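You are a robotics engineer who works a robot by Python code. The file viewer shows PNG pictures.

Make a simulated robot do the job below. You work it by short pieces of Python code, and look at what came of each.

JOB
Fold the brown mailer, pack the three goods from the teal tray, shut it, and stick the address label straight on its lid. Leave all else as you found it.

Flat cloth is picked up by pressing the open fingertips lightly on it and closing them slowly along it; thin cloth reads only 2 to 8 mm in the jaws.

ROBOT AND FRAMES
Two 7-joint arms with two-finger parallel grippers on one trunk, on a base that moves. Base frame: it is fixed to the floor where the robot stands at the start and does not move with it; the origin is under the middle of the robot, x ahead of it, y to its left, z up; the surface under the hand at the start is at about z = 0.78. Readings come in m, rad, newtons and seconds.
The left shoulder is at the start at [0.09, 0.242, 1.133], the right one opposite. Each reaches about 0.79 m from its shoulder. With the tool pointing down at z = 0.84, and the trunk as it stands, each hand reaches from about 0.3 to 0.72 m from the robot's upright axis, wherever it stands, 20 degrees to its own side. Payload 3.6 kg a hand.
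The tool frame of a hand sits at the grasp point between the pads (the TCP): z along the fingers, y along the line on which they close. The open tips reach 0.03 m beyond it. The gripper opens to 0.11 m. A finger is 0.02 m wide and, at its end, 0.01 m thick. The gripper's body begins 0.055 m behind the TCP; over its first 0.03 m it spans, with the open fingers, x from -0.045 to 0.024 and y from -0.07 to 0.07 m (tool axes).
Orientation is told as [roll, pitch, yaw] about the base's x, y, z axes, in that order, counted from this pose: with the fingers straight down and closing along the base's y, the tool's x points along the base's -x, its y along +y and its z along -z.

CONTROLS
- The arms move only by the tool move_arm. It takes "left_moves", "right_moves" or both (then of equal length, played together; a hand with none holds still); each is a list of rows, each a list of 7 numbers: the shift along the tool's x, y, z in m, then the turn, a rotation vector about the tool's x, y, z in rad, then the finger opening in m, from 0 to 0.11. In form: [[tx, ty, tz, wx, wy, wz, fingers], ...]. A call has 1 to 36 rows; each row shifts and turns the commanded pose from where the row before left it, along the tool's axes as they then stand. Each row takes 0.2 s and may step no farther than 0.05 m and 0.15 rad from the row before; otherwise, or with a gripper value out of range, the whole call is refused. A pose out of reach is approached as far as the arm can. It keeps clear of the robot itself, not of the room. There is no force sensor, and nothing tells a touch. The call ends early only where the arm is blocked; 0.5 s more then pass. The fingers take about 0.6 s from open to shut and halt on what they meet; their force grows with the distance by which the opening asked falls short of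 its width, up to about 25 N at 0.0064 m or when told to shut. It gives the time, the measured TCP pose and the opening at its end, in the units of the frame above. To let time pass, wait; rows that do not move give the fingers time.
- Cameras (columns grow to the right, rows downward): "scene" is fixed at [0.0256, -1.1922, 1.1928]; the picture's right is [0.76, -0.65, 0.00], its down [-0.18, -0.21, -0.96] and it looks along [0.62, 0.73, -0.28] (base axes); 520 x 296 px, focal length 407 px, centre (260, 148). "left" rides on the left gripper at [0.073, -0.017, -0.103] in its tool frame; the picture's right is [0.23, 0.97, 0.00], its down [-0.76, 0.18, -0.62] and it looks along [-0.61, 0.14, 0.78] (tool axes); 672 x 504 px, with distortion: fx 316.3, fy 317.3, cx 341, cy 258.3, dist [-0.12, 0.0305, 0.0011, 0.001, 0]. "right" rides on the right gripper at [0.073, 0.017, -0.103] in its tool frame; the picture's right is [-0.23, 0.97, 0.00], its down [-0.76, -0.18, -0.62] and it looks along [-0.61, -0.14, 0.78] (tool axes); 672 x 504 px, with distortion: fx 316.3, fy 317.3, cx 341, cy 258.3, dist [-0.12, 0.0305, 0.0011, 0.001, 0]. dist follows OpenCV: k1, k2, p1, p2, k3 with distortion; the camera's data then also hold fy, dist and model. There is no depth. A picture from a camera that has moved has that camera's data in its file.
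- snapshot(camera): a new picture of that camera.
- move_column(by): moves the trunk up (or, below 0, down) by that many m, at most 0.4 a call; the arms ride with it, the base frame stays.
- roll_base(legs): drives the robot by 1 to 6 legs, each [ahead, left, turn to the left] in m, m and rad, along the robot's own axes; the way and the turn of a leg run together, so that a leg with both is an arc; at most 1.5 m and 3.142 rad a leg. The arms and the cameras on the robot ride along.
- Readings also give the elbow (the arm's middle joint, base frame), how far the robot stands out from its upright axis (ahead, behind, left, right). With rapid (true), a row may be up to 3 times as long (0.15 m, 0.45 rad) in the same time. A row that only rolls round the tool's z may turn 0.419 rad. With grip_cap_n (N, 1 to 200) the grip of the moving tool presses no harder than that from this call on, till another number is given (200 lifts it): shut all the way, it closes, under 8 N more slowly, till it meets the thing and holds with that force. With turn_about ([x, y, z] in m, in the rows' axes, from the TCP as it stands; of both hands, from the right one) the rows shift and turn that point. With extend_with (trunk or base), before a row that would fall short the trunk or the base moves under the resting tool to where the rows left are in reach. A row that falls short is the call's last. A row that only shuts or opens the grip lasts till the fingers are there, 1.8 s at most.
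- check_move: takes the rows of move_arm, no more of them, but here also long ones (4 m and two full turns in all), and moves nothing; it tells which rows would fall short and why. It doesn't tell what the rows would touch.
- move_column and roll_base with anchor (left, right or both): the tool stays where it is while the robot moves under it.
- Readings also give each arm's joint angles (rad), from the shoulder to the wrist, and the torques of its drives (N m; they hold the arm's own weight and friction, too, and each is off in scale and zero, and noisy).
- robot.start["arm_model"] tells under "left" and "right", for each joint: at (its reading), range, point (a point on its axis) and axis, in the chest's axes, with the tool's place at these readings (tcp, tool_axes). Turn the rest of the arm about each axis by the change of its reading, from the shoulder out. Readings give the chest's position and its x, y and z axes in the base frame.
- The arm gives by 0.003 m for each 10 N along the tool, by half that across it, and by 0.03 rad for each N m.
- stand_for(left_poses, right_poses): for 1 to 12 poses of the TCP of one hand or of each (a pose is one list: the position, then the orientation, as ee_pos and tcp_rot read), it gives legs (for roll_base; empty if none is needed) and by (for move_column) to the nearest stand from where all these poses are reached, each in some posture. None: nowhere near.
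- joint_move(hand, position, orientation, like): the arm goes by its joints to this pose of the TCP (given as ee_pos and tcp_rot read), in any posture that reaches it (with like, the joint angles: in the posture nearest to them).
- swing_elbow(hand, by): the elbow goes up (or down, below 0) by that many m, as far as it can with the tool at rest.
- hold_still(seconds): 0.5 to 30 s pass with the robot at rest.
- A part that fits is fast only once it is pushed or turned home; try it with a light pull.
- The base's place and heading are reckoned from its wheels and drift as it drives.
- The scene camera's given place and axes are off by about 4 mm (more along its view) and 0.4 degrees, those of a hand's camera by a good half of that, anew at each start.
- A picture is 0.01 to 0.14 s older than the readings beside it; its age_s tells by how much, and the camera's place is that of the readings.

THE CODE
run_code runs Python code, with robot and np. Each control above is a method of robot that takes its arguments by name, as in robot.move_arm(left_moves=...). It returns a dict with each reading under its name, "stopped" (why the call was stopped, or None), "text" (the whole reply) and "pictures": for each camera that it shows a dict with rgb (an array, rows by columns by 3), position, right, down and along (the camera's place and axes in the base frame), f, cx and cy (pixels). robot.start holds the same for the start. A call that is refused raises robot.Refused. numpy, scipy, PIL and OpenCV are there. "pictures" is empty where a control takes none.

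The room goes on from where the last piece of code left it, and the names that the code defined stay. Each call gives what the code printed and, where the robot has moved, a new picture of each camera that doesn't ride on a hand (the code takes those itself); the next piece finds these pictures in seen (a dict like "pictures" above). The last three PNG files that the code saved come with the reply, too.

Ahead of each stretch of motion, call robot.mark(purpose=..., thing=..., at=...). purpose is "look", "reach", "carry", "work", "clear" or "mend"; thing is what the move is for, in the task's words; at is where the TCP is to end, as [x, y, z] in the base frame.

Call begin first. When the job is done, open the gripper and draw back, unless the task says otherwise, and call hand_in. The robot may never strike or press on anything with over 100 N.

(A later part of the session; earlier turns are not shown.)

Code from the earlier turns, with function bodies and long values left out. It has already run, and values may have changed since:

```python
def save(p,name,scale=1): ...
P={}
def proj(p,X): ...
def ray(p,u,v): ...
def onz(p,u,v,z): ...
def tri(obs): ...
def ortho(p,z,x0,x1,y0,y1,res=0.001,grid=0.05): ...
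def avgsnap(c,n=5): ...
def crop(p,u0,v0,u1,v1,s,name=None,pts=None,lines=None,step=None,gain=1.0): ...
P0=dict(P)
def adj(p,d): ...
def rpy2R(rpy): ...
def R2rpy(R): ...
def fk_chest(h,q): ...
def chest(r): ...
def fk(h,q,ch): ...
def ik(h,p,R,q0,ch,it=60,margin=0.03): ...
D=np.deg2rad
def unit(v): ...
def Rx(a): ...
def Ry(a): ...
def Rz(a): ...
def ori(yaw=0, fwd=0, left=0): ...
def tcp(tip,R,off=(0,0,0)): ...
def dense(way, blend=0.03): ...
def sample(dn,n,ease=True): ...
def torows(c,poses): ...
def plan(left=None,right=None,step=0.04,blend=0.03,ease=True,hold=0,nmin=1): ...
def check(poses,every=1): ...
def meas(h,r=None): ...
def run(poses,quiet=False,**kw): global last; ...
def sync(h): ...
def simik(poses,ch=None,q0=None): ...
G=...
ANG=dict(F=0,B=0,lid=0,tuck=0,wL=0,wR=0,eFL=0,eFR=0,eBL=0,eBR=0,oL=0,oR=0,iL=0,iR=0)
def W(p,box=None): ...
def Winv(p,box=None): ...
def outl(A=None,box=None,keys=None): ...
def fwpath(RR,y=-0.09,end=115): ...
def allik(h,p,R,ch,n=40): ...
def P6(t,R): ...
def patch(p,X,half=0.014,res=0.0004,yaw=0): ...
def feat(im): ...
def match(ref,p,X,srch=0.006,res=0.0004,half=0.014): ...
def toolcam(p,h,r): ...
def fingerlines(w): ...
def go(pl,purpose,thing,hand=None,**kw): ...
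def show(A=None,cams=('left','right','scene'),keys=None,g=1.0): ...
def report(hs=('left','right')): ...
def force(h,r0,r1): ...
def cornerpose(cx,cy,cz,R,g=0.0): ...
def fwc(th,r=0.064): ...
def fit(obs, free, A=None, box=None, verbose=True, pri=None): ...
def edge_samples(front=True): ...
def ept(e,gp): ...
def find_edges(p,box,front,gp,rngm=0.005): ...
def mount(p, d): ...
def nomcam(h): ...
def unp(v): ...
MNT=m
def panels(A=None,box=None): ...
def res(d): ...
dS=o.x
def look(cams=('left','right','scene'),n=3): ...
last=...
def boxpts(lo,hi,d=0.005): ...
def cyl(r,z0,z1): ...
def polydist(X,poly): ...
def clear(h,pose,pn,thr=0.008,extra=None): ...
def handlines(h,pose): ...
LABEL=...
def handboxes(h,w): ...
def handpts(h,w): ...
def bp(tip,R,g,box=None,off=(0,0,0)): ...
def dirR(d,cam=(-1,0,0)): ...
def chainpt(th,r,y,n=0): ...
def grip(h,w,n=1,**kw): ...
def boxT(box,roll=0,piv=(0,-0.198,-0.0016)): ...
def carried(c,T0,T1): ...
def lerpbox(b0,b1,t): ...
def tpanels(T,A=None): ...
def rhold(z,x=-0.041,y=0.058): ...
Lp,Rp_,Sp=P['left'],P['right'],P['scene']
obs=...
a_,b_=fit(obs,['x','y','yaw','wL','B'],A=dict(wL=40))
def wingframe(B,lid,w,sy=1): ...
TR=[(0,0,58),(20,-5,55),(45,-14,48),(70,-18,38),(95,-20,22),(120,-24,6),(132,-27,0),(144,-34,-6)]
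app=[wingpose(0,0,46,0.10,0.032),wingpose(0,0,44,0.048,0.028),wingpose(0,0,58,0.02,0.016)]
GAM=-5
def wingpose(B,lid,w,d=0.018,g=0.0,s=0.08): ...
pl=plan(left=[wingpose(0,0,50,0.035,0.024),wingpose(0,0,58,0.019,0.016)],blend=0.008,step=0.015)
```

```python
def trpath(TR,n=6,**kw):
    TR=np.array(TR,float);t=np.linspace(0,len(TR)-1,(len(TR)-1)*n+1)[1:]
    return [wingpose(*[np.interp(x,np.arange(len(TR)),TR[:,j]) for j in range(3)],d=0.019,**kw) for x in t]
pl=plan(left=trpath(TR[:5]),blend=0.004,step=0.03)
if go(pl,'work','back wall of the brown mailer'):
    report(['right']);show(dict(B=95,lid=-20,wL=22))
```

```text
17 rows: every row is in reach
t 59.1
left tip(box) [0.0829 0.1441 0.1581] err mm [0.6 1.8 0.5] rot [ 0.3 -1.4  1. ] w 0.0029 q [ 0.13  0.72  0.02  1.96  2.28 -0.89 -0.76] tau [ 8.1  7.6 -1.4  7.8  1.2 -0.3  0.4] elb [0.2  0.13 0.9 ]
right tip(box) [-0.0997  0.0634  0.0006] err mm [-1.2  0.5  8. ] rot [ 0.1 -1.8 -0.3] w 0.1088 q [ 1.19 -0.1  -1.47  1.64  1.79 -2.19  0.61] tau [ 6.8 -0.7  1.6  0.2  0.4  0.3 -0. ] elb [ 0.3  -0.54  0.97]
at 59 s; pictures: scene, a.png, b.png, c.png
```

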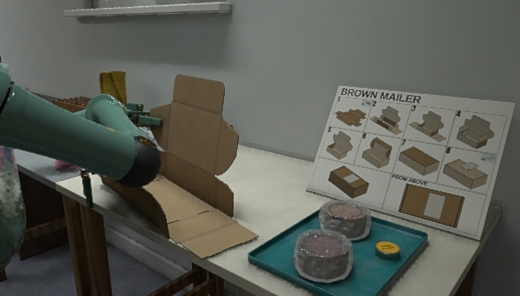

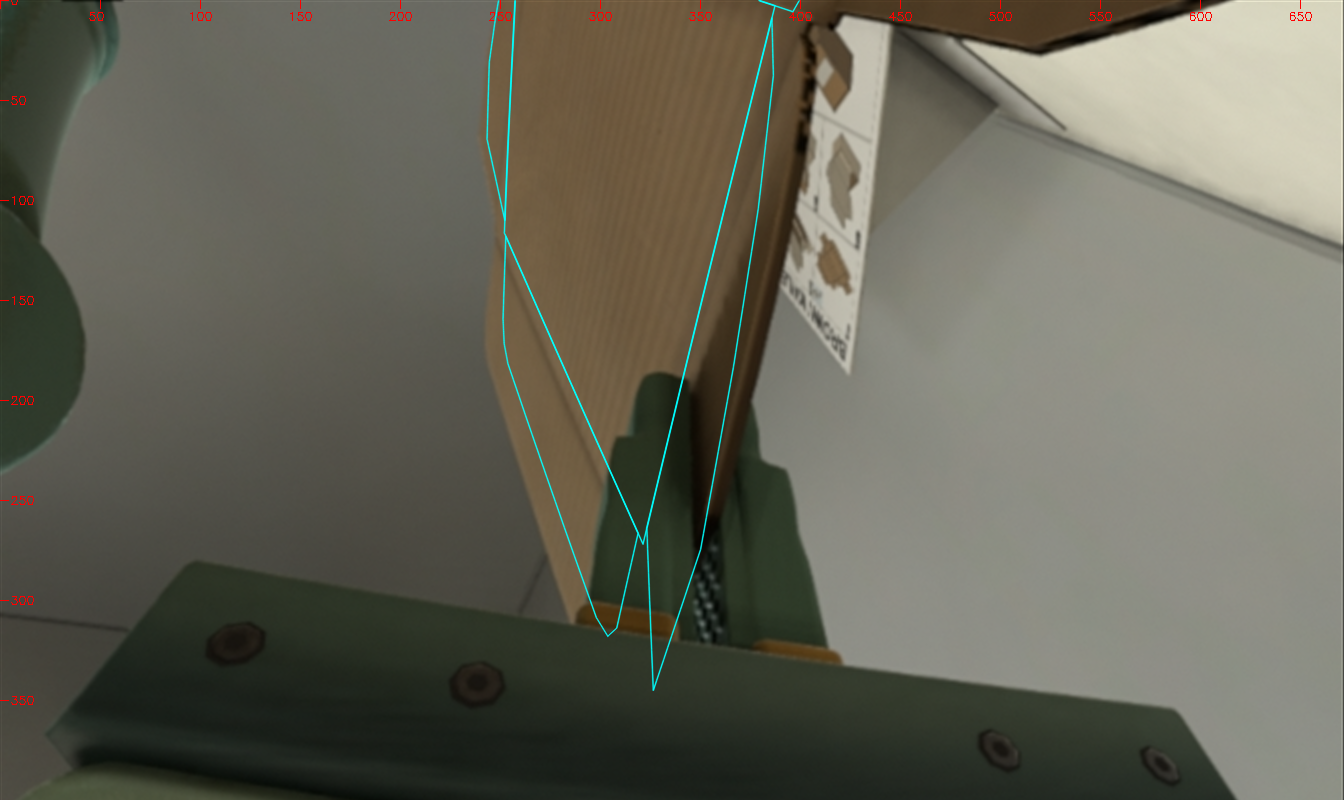

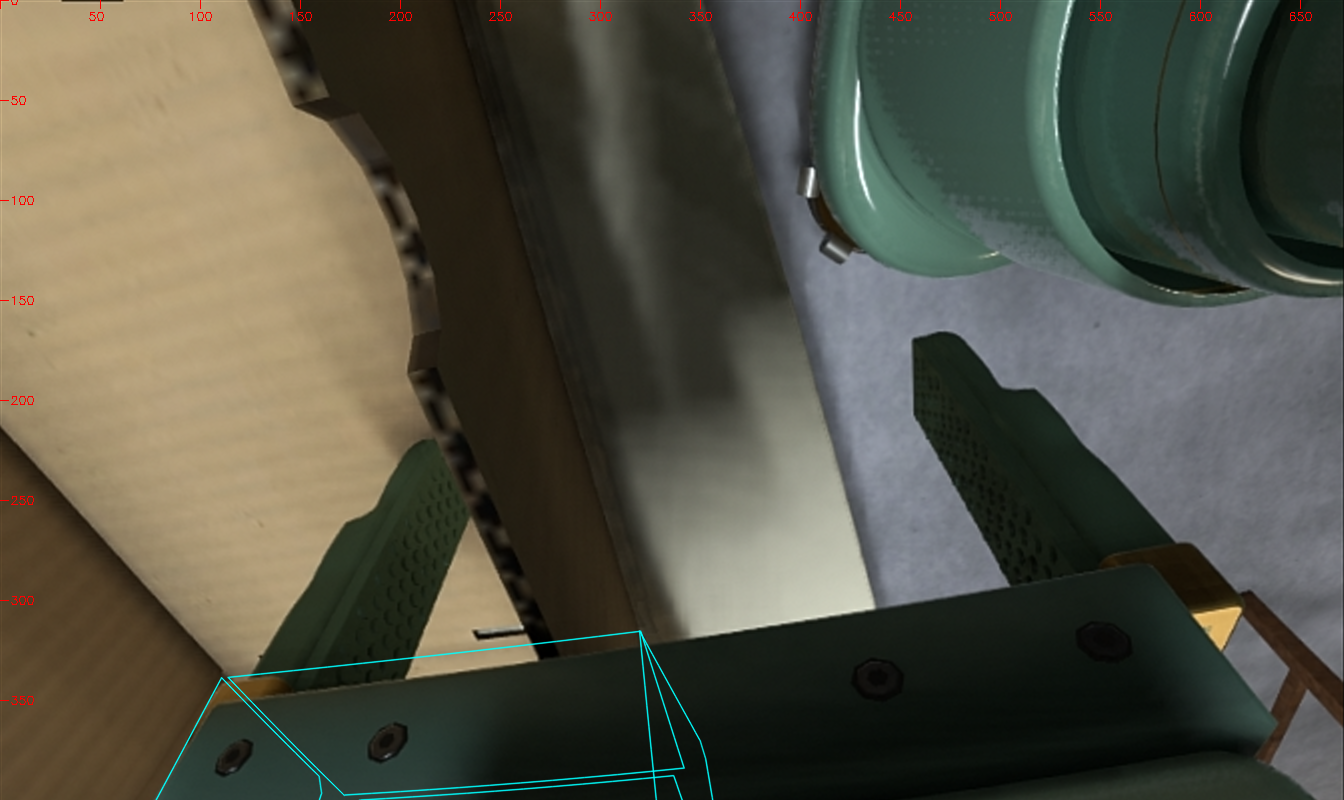

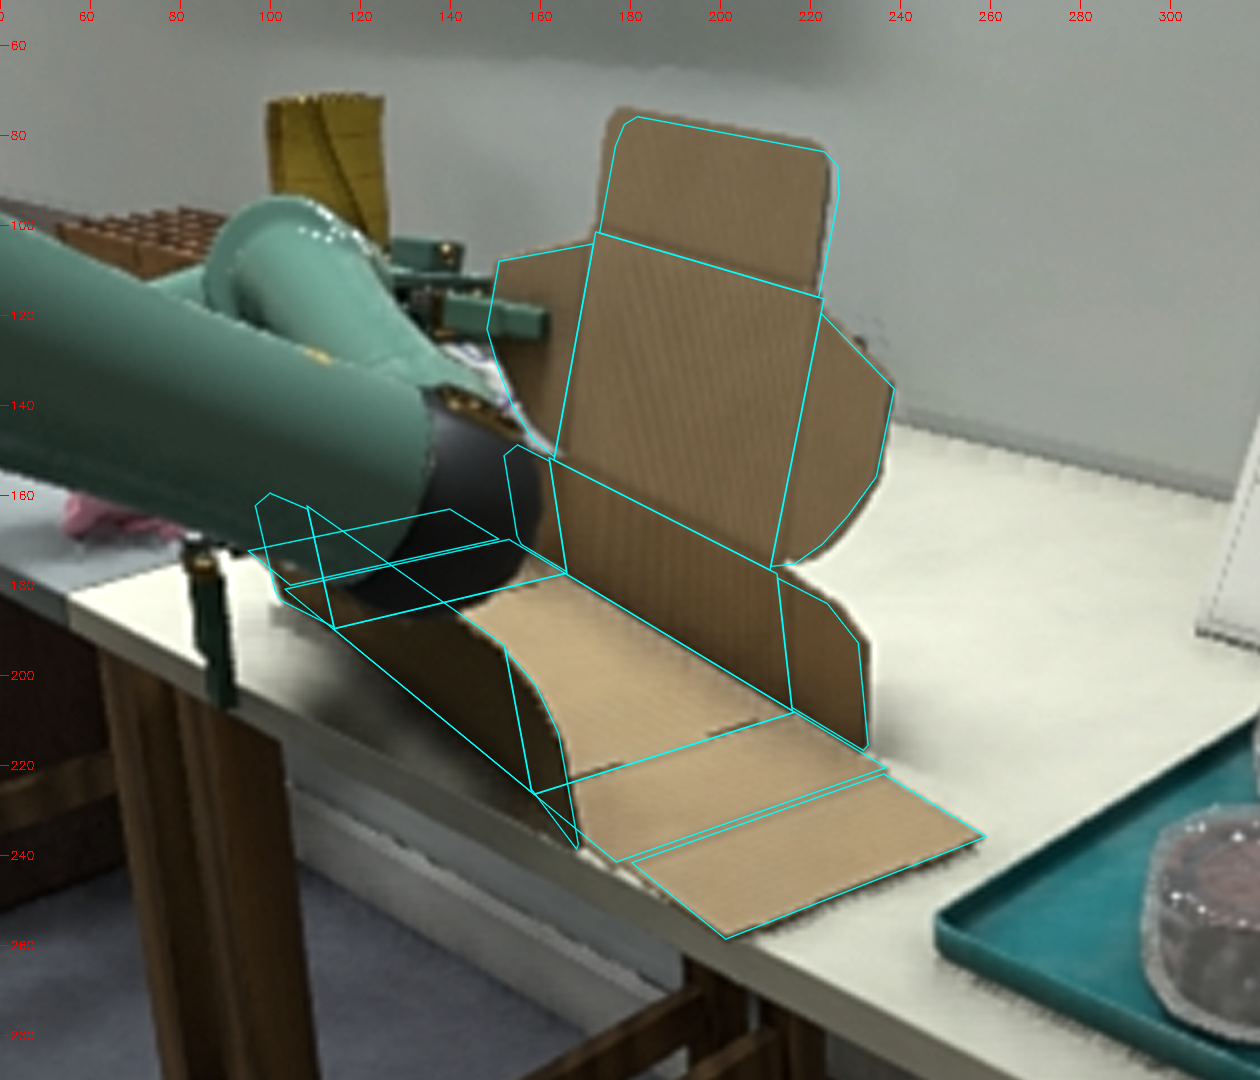

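```python
def armtrace(h,poses,q=None):
    q=np.array(q if q is not None else last[h+'_joint angles']);ch=chest(last)
    for p,R,g in poses:
        q,e=ik(h,p,R,q,ch);pts=fk(h,q,ch)[2];print(q.round(2),round(e,4),'elb',pts[3].round(2),'wr',pts[5].round(2))
TR2=[(95,-20,22),(120,-24,2),(133,-27,-8),(145,-35,-14)]
pl=plan(left=trpath(TR2),blend=0.004,step=0.025);check(pl);armtrace('left',pl['left'][::2])
for nm,ob in dict(pink=[(adj(P0['scene'],dS),85,147.5),(mount(P0['left'],MNT['left']),340,25)]).items(): print(tri(ob))
crop(P['scene'],0,60,160,200,7,'a.png',gain=1.3)
```

```text
12 rows: every row is in reach
[ 0.14  0.71  0.02  1.93  2.35 -0.96 -0.79] 0.0 elb [0.19 0.13 0.9 ] wr [0.46 0.02 0.94]
[ 0.15  0.67  0.05  1.87  2.5  -1.15 -0.93] 0.0001 elb [0.19 0.12 0.89] wr [0.47 0.03 0.93]
[ 0.17  0.65  0.04  1.81  2.62 -1.34 -1.03] 0.0001 elb [0.2  0.11 0.89] wr [0.48 0.04 0.92]
[ 0.2   0.66  0.02  1.76  2.72 -1.51 -1.11] 0.0 elb [0.21 0.11 0.89] wr [0.48 0.04 0.91]
[ 0.25  0.67 -0.02  1.71  2.79 -1.66 -1.17] 0.0 elb [0.22 0.11 0.89] wr [0.5  0.04 0.91]
[ 0.28  0.69 -0.08  1.68  2.83 -1.8  -1.21] 0.0 elb [0.23 0.11 0.89] wr [0.5  0.03 0.91]
(array([0.41356919, 0.1123081 , 0.82757317]), [array([ 0.9, -0.1]), array([ 1.4, -2.7])])
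at 59 s; pictures: scene, a.png
```

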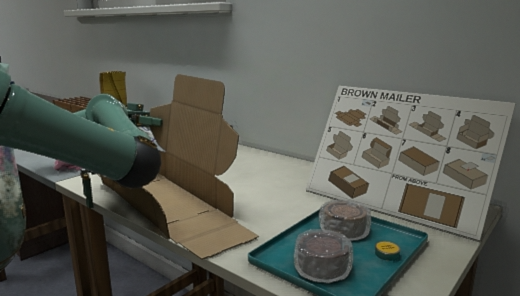

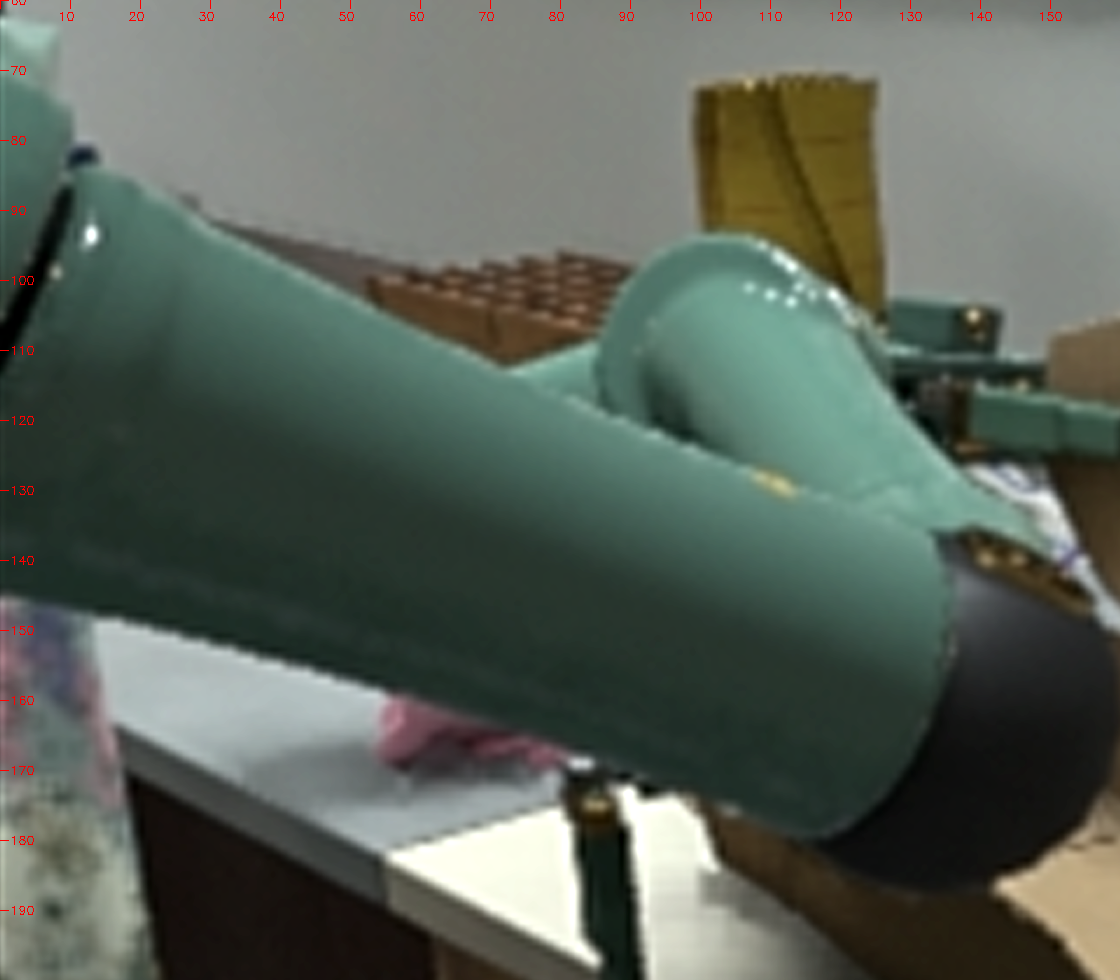

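```python
if go(pl,'work','back wall of the brown mailer'):
    report(['right']);show(dict(B=143,lid=-33,wL=-14,eBR=-18,eBL=-18))
```

```text
12 rows: every row is in reach
t 61.9
left tip(box) [-0.0104  0.1446  0.1268] err mm [2.6 1.8 5.4] rot [-0.4 -0.5  1.2] w 0.0021 q [ 0.28  0.69 -0.07  1.69  2.83 -1.8  -1.22] tau [ 2.6  6.2 -4.9  3.2 -1.9 -1.8 -0.1] elb [0.23 0.11 0.89]
right tip(box) [-0.1     0.0633  0.0004] err mm [-1.6  0.5  7.8] rot [ 0.  -2.  -0.3] w 0.1095 q [ 1.19 -0.1  -1.47  1.64  1.78 -2.19  0.61] tau [ 7.8 -0.8  2.5  0.6  1.1  0.5  0. ] elb [ 0.3  -0.54  0.96]
at 62 s; pictures: scene, a.png, b.png, c.png
```

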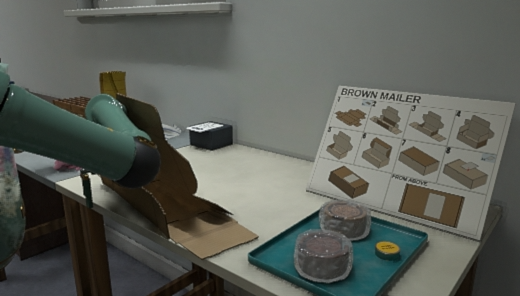

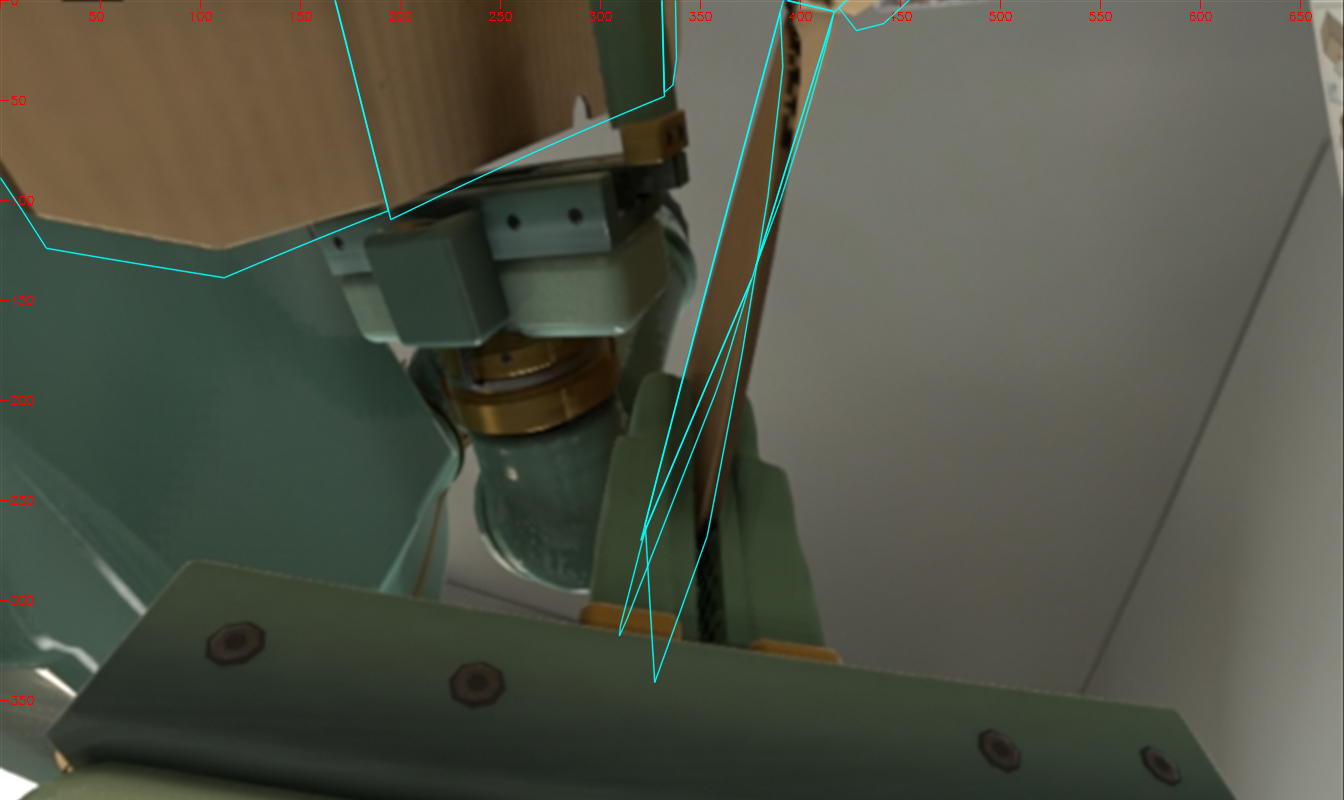

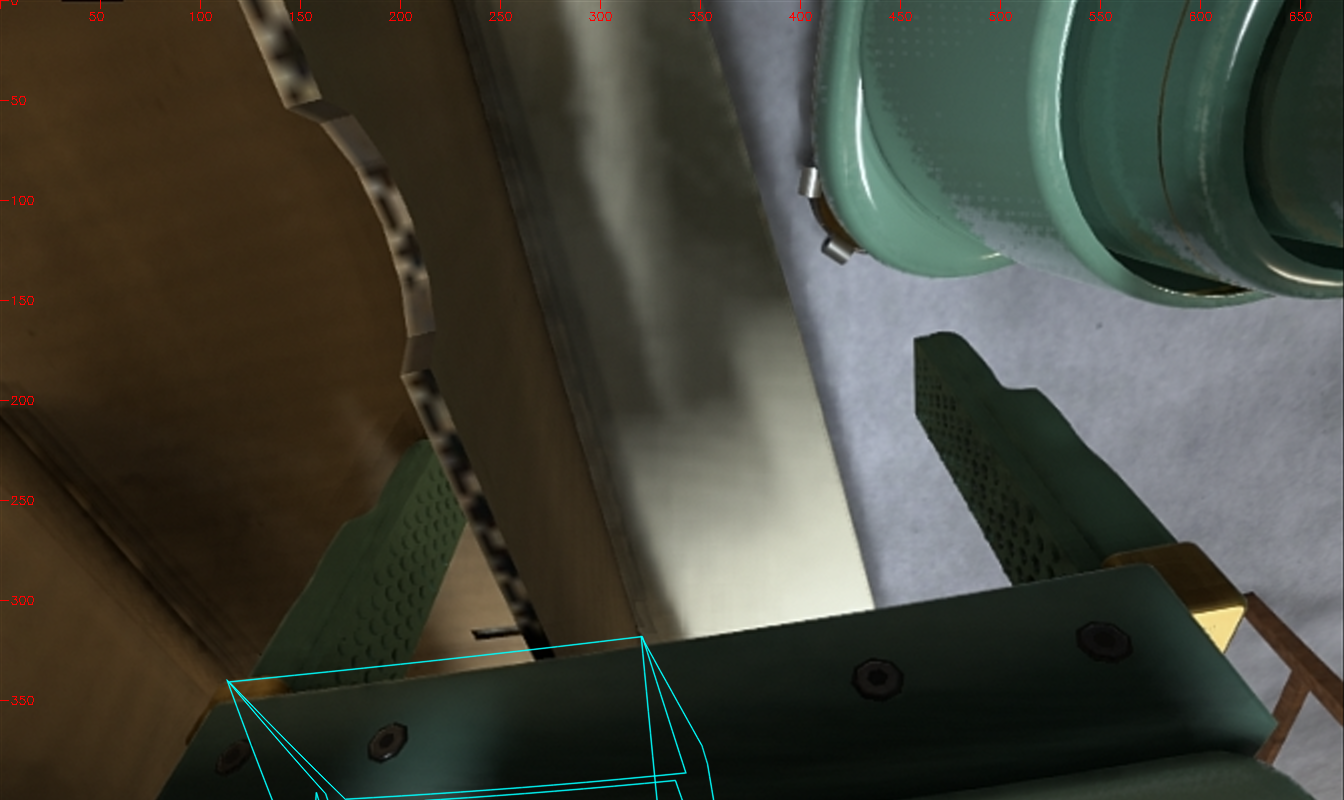

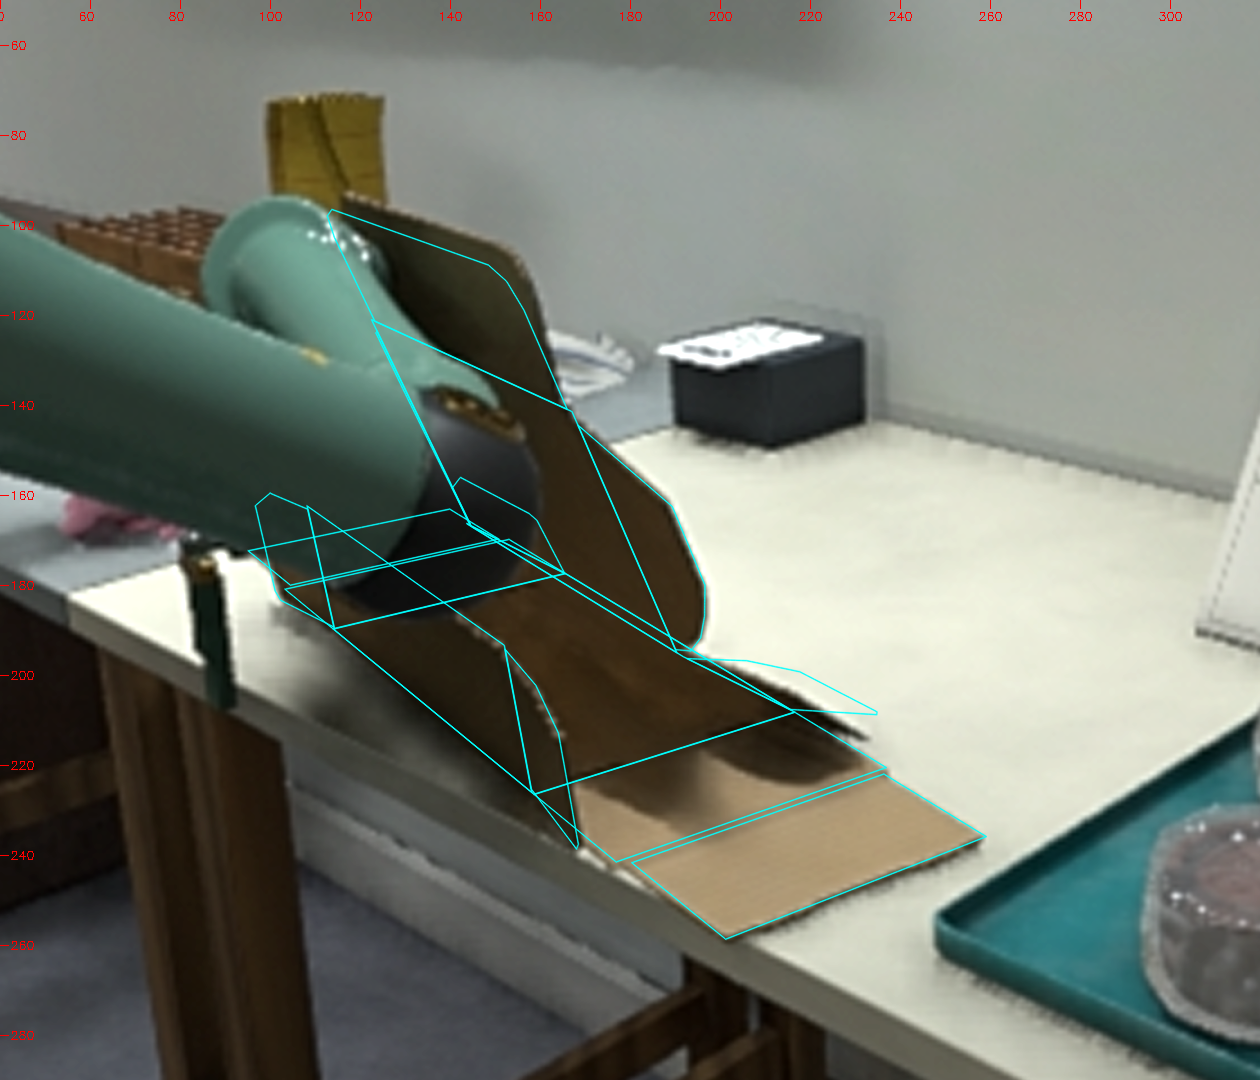

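```python
last=robot.hold_still(seconds=9.0);report(['left'])
TR3=[(145,-35,-14),(122,-6,-17),(100,19,-18)]
pl=plan(left=trpath(TR3),blend=0.004,step=0.025,hold=8)
if go(pl,'work','back wall and lid of the brown mailer'):
    pl=plan(left=trpath([(100,19,-18),(86,-2,4)]),blend=0.004,step=0.03)
    if go(pl,'work','back wall and lid of the brown mailer'):
        grip('left',0.09,n=2);show(dict(B=84,lid=-5,wL=10))
```

```text
left tip(box) [-0.0109  0.1453  0.1267] err mm [2.3 2.4 5.3] rot [-0.4 -0.4  0.9] w 0.0021 q [ 0.29  0.69 -0.08  1.68  2.83 -1.81 -1.22] tau [ 3.7  7.  -4.1  4.2 -1.5 -1.4 -0.1] elb [0.23 0.12 0.89]
11 rows: every row is in reach
t 73.5
left tip(box) [0.026  0.1446 0.1508] err mm [-1.3  2.   0.3] rot [-0.2  0.5 -0.3] w 0.0021 q [ 0.53  0.7  -0.18  1.55  2.88 -1.95 -1.21] tau [14.6  7.6  0.1  5.4  0.3  0.7 -0.4] elb [0.28 0.1  0.91]
9 rows: every row is in reach
t 75.8
left tip(box) [0.0868 0.1443 0.1581] err mm [-0.9  0.9  0.1] rot [ 0.5 -0.7  0.2] w 0.0023 q [ 0.39  0.64 -0.04  1.6   2.66 -1.48 -0.87] tau [11.5  6.7 -0.9  7.1  0.7  0.3 -0.1] elb [0.25 0.1  0.89]
t 76.7
left tip(box) [0.0877 0.1411 0.1565] err mm [ 0.1 -2.3 -1.6] rot [ 0.1 -0.4 -0.2] w 0.09 q [ 0.4   0.63 -0.05  1.6   2.66 -1.48 -0.87] tau [11.9  8.5  0.1  5.8  0.8  0.4 -0.2] elb [0.25 0.09 0.89]
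at 77 s; pictures: scene, a.png, b.png, c.png
```

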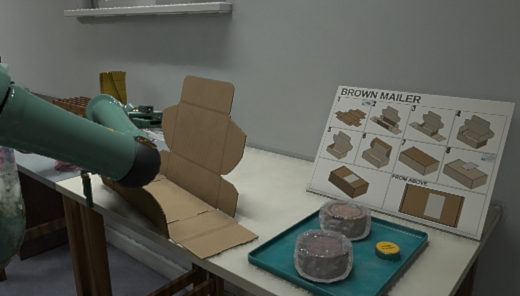

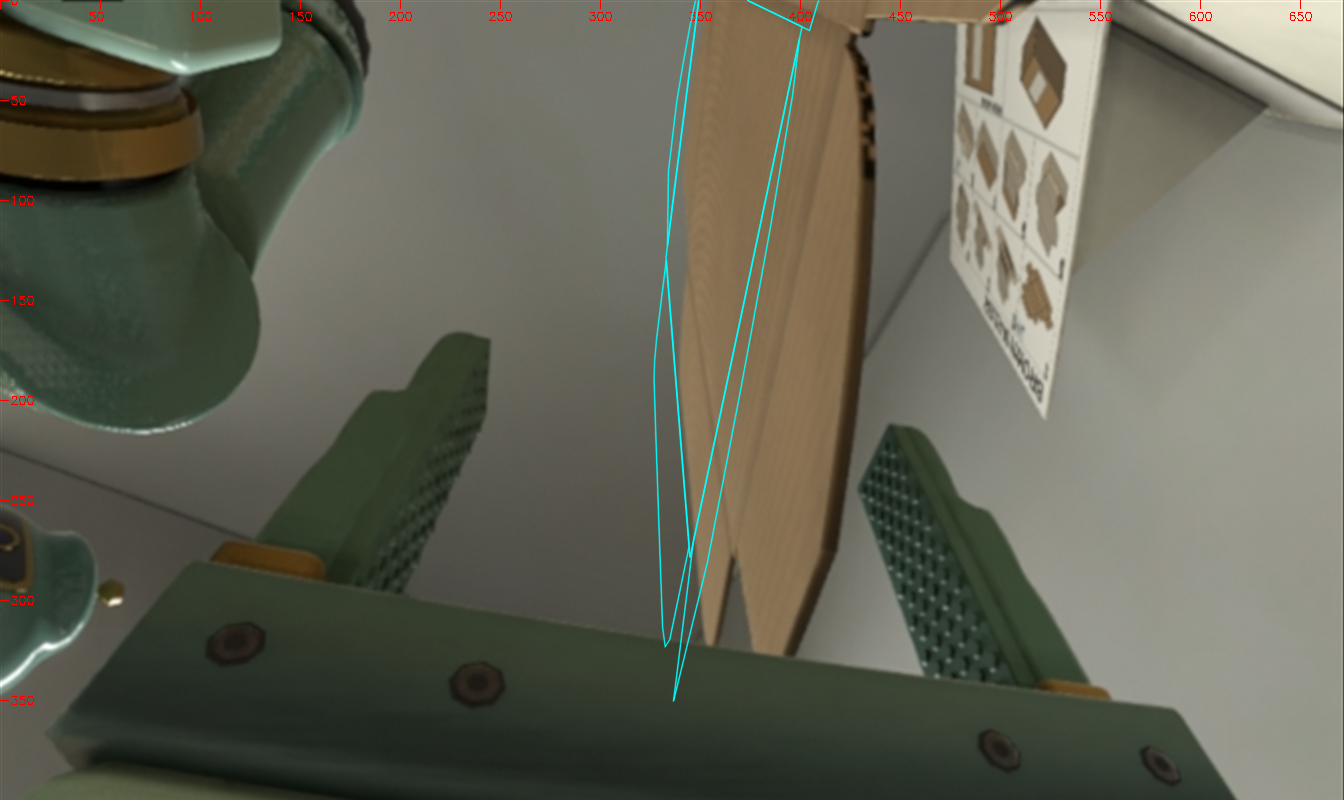

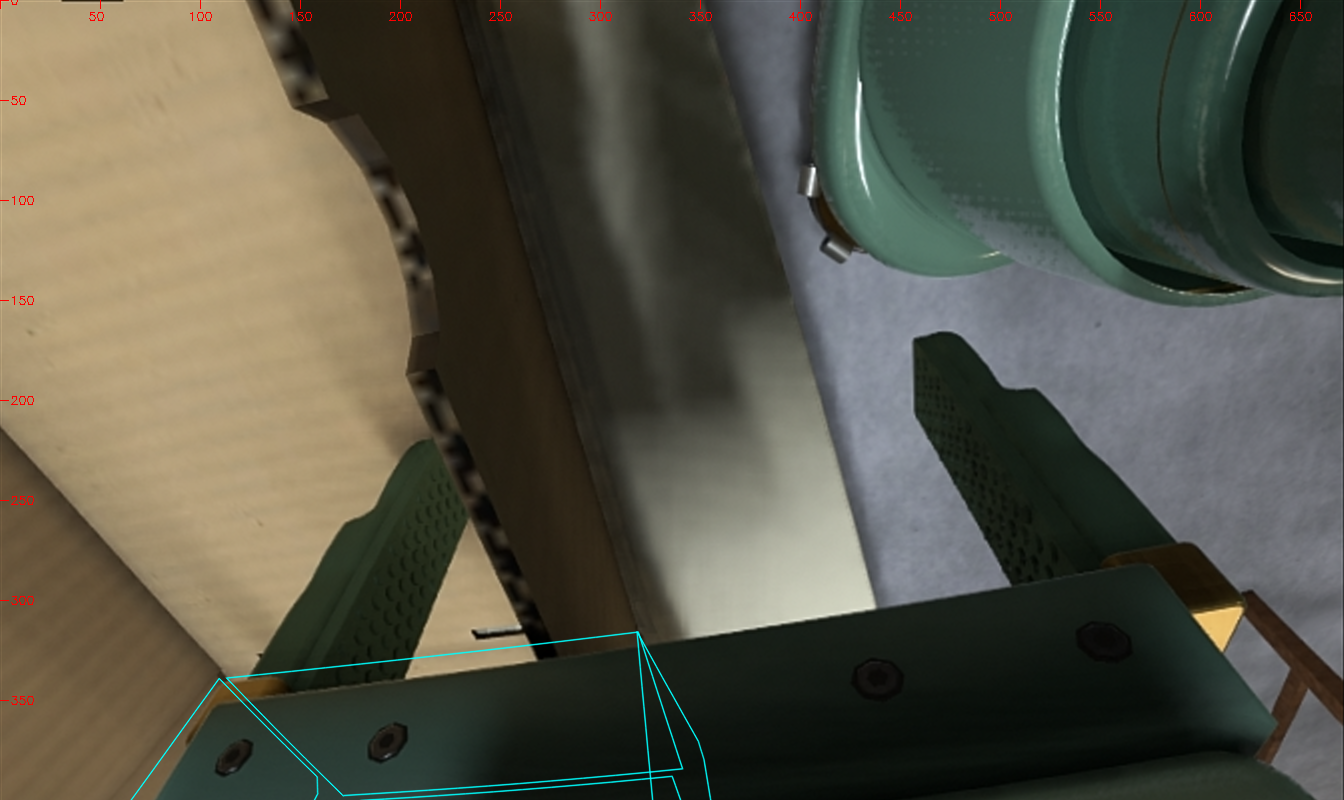

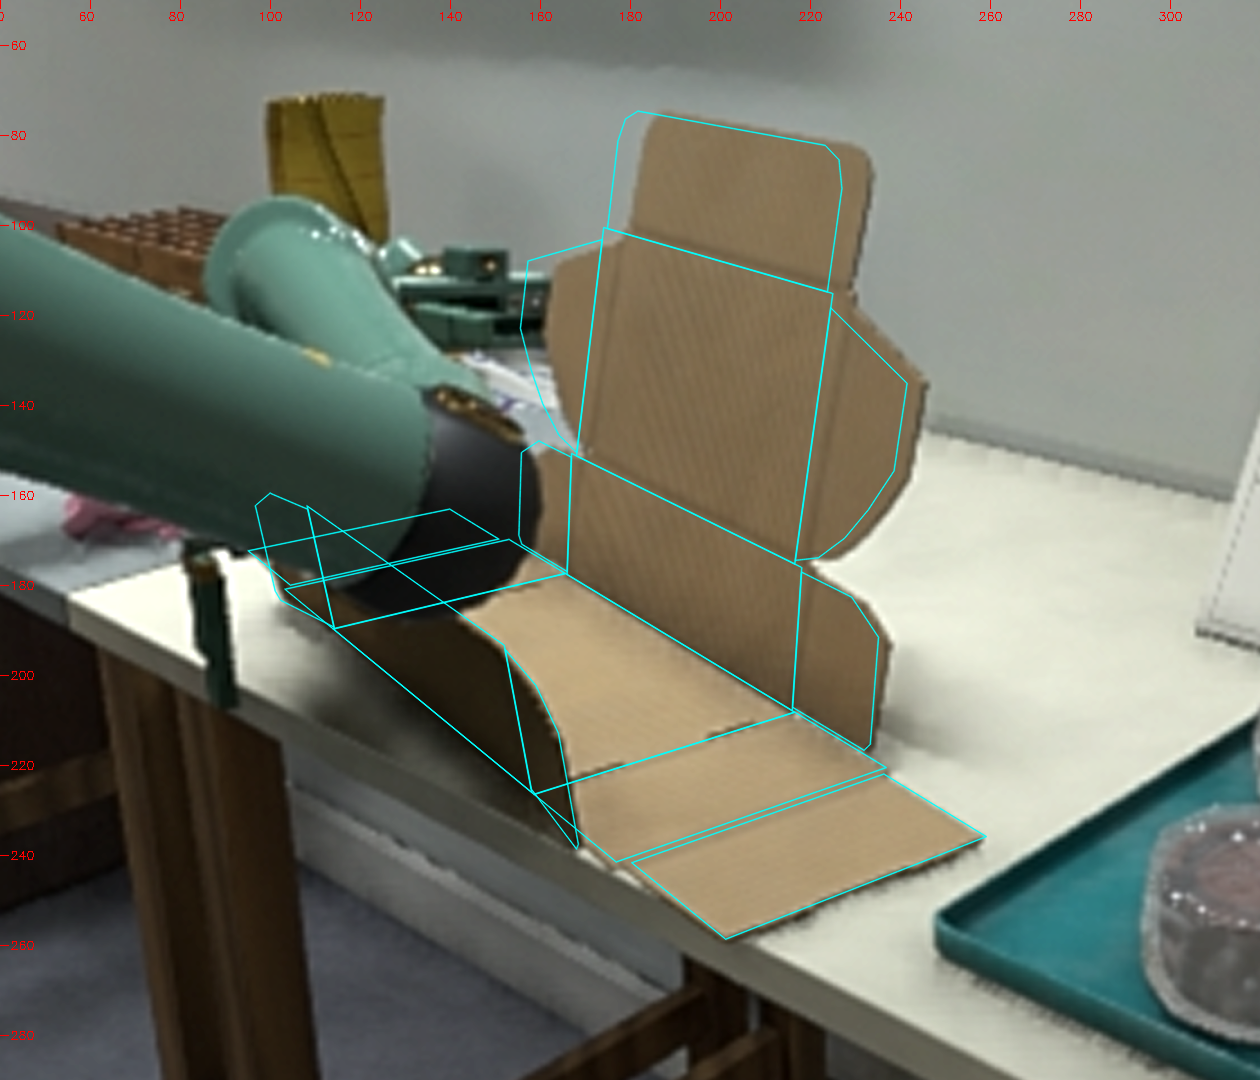

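```python
Lp,Rp_,Sp=P['left'],P['right'],P['scene']
obs=[(Sp,('wR',5),246.3,135.3),(Sp,('lid',1),230,115.5),(Sp,('lid',0),219,175),(Sp,('eBR',3),238,193.5),(Sp,('tuck',3),228,82),(Lp,('lid',3),423,19),(Lp,('lid',2),367,277),(Lp,('wL',4),415,276),(Lp,('tuck',5),355,322)]
a_,b_=fit(obs,['B','lid','wL','tuck','eBR'],A=dict(B=80,lid=-5))
crop(Sp,140,60,280,240,6,'c.png',lines=outl(a_,b_),gain=1.3)
crop(Lp,300,0,560,340,3,'a.png',lines=outl(a_,b_))
```

```text
c [ 0.4515 -0.3235  0.784 ] yaw -1.8 {'B': np.float64(77.7), 'lid': np.float64(-1.1), 'wL': np.float64(2.8), 'tuck': np.float64(-0.7), 'eBR': np.float64(-0.6)} res [[-0.0, -0.1], [0.2, -0.1], [0.6, -0.0], [-0.1, -2.3], [1.8, 1.1], [0.3, -0.7], [-0.0, 2.7], [-0.6, 11.4], [-0.6, 1.9]]
at 77 s; pictures: c.png, a.png
```

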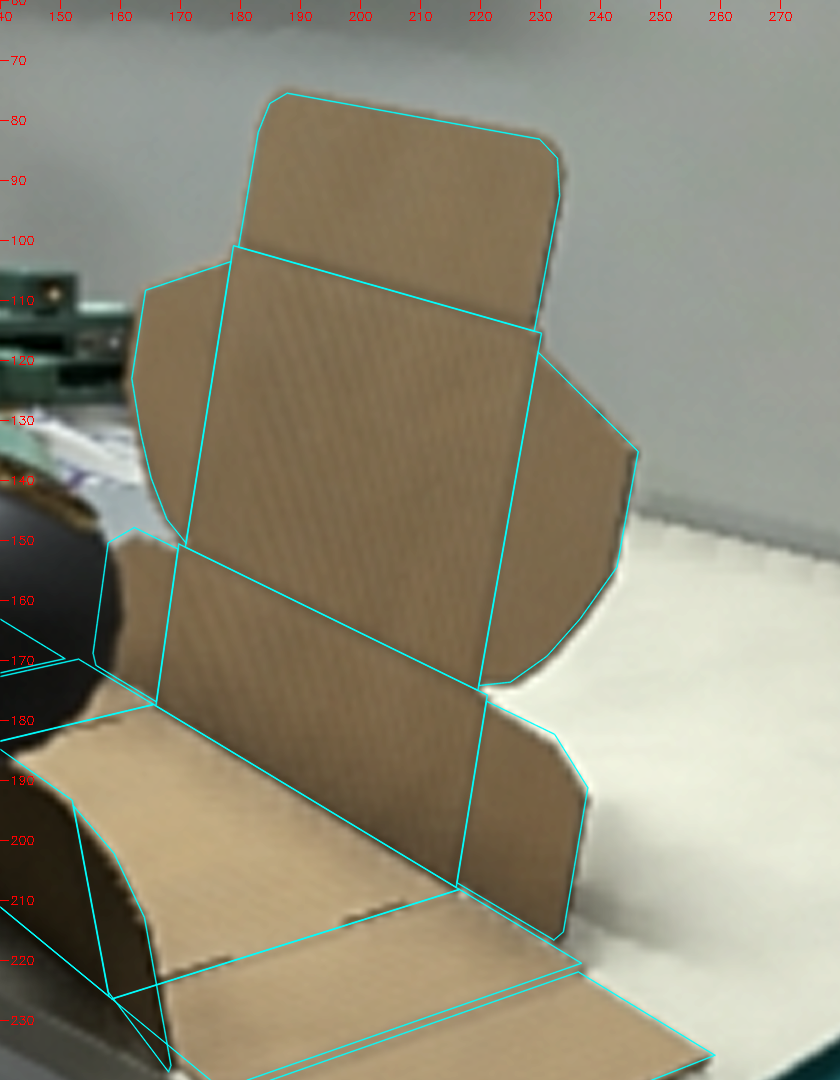

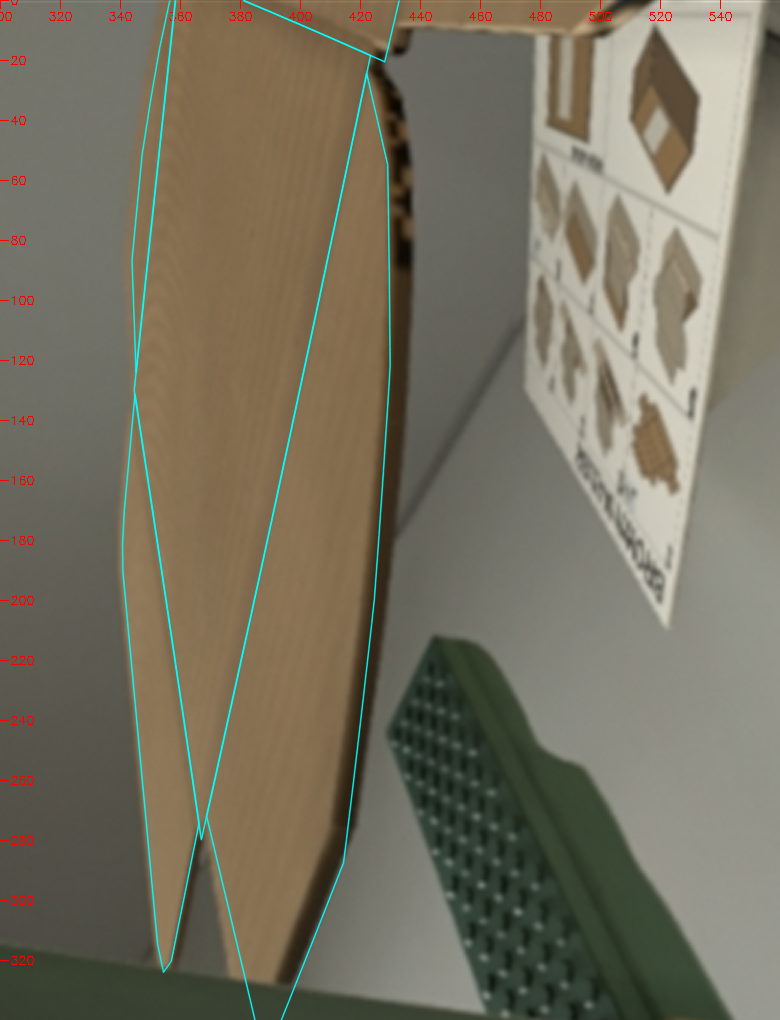

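```python
ANG.update(B=77.7,lid=-1.1,wL=3)
def lidpose(B,lid,g=0.0,s=0.11,y=0.082,gam=30,dz=0,back=0):
    o,u,e=wingframe(B,lid,0);ey=np.array([0,1.,0]);dd=np.cos(D(gam))*ey+np.sin(D(gam))*u
    return bp(o+(y-G['lw'])*ey+s*u+back*dd+[0,0,dz],dirR(-dd,-u),g)
Lway=[lidpose(78,-1,0.06,s=0.10,y=0.135,gam=15),lidpose(77.7,-1.1,0.035)]
pl=plan(left=Lway,blend=0.015,step=0.03);check(pl)
for q in pl['left']: print(clear('left',q,panels(),0.012))
armtrace('left',pl['left'][-1:]+[lidpose(87,-6)])
def earpt(k,s,phi,r,z,off=0,wall=90):
    sx=-1 if k=='F' else 1;sy=1 if s=='L' else -1
    o=np.array([sx*G['a'],sy*G['be'],0]);up=np.array([sx*np.cos(D(wall)),0,np.sin(D(wall))]);n=np.array([-sx*np.sin(D(wall)),0,np.cos(D(wall))]);e=np.array([0,sy,0.])
    u=np.cos(D(phi))*e+np.sin(D(phi))*n;m=-np.sin(D(phi))*e+np.cos(D(phi))*n
    return o+up*z+u*r-m*off
for ph in (-8,20,45,70,90,110,130,150): print(ph,earpt('F','R',ph,0.05,0.035,0.012).round(3))
```

```text
8 rows: every row is in reach
{}
{}
{}
{}
{}
{'body-wL': 4}
{'body-wL': 7}
{'body-wL': 8}
[ 1.03  0.75 -0.59  1.53  2.42 -1.63 -0.28] 0.0 elb [0.37 0.09 0.99] wr [ 0.6  -0.06  1.07]
[ 0.96  0.81 -0.55  1.68  2.35 -1.55 -0.29] 0.0 elb [0.35 0.1  0.99] wr [ 0.57 -0.05  1.08]
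-8 [-0.094 -0.179  0.035]
20 [-0.069 -0.182  0.035]
45 [-0.048 -0.175  0.035]
70 [-0.032 -0.16   0.035]
90 [-0.025 -0.143  0.035]
110 [-0.024 -0.125  0.035]
130 [-0.029 -0.108  0.035]
150 [-0.04  -0.094  0.035]
at 77 s; pictures: scene
```

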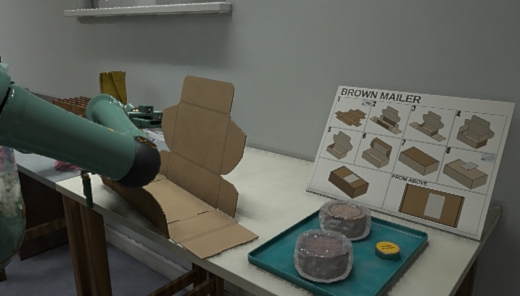

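```python
LS=0.114
Lway=[lidpose(78,-1,0.06,s=0.112,y=0.138,gam=20),lidpose(77.7,-1.1,0.04,s=LS)]
pl=plan(left=Lway,blend=0.015,step=0.03)
if go(pl,'reach','lid of the brown mailer (hold it)',quiet=True):
    grip('left',0.0)
    if go(plan(left=[lidpose(82,-3,s=LS),lidpose(86.5,-5,s=LS),lidpose(86.5,-5,s=LS,dz=-0.003)],blend=0.002,step=0.01),'work','back wall of the brown mailer (hold upright)'):
        report(['right']);show(dict(B=86.5,lid=-5,wL=0),cams=('left','scene'))
```

```text
8 rows: every row is in reach
t 79.3
left tip(box) [0.1211 0.0797 0.1875] err mm [ 2.6 -2.4 -0.3] rot [ 0.1 -0.  -0.1] w 0.0029 q [ 1.03  0.73 -0.56  1.52  2.41 -1.67 -0.24] tau [17.6  5.4  1.4  4.3  0.5  0.7 -0.1] elb [0.37 0.08 0.99]
4 rows: every row is in reach
t 80.4
left tip(box) [0.0989 0.0805 0.1905] err mm [ 2.  -1.5  2.3] rot [-0.  -0.6 -0.1] w 0.0028 q [ 0.95  0.78 -0.51  1.69  2.33 -1.58 -0.27] tau [ 9.9  6.  -2.1  2.2 -0.5 -0.7  0. ] elb [0.35 0.1  0.98]
right tip(box) [-0.0995  0.0631  0.0006] err mm [-1.1  0.2  8. ] rot [ 0.2 -1.9 -0.2] w 0.1097 q [ 1.19 -0.1  -1.46  1.64  1.78 -2.18  0.61] tau [ 6.7 -0.2  1.2  1.1  1.   0.4  0.1] elb [ 0.3  -0.54  0.97]
at 80 s; pictures: scene, a.png, c.png
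```

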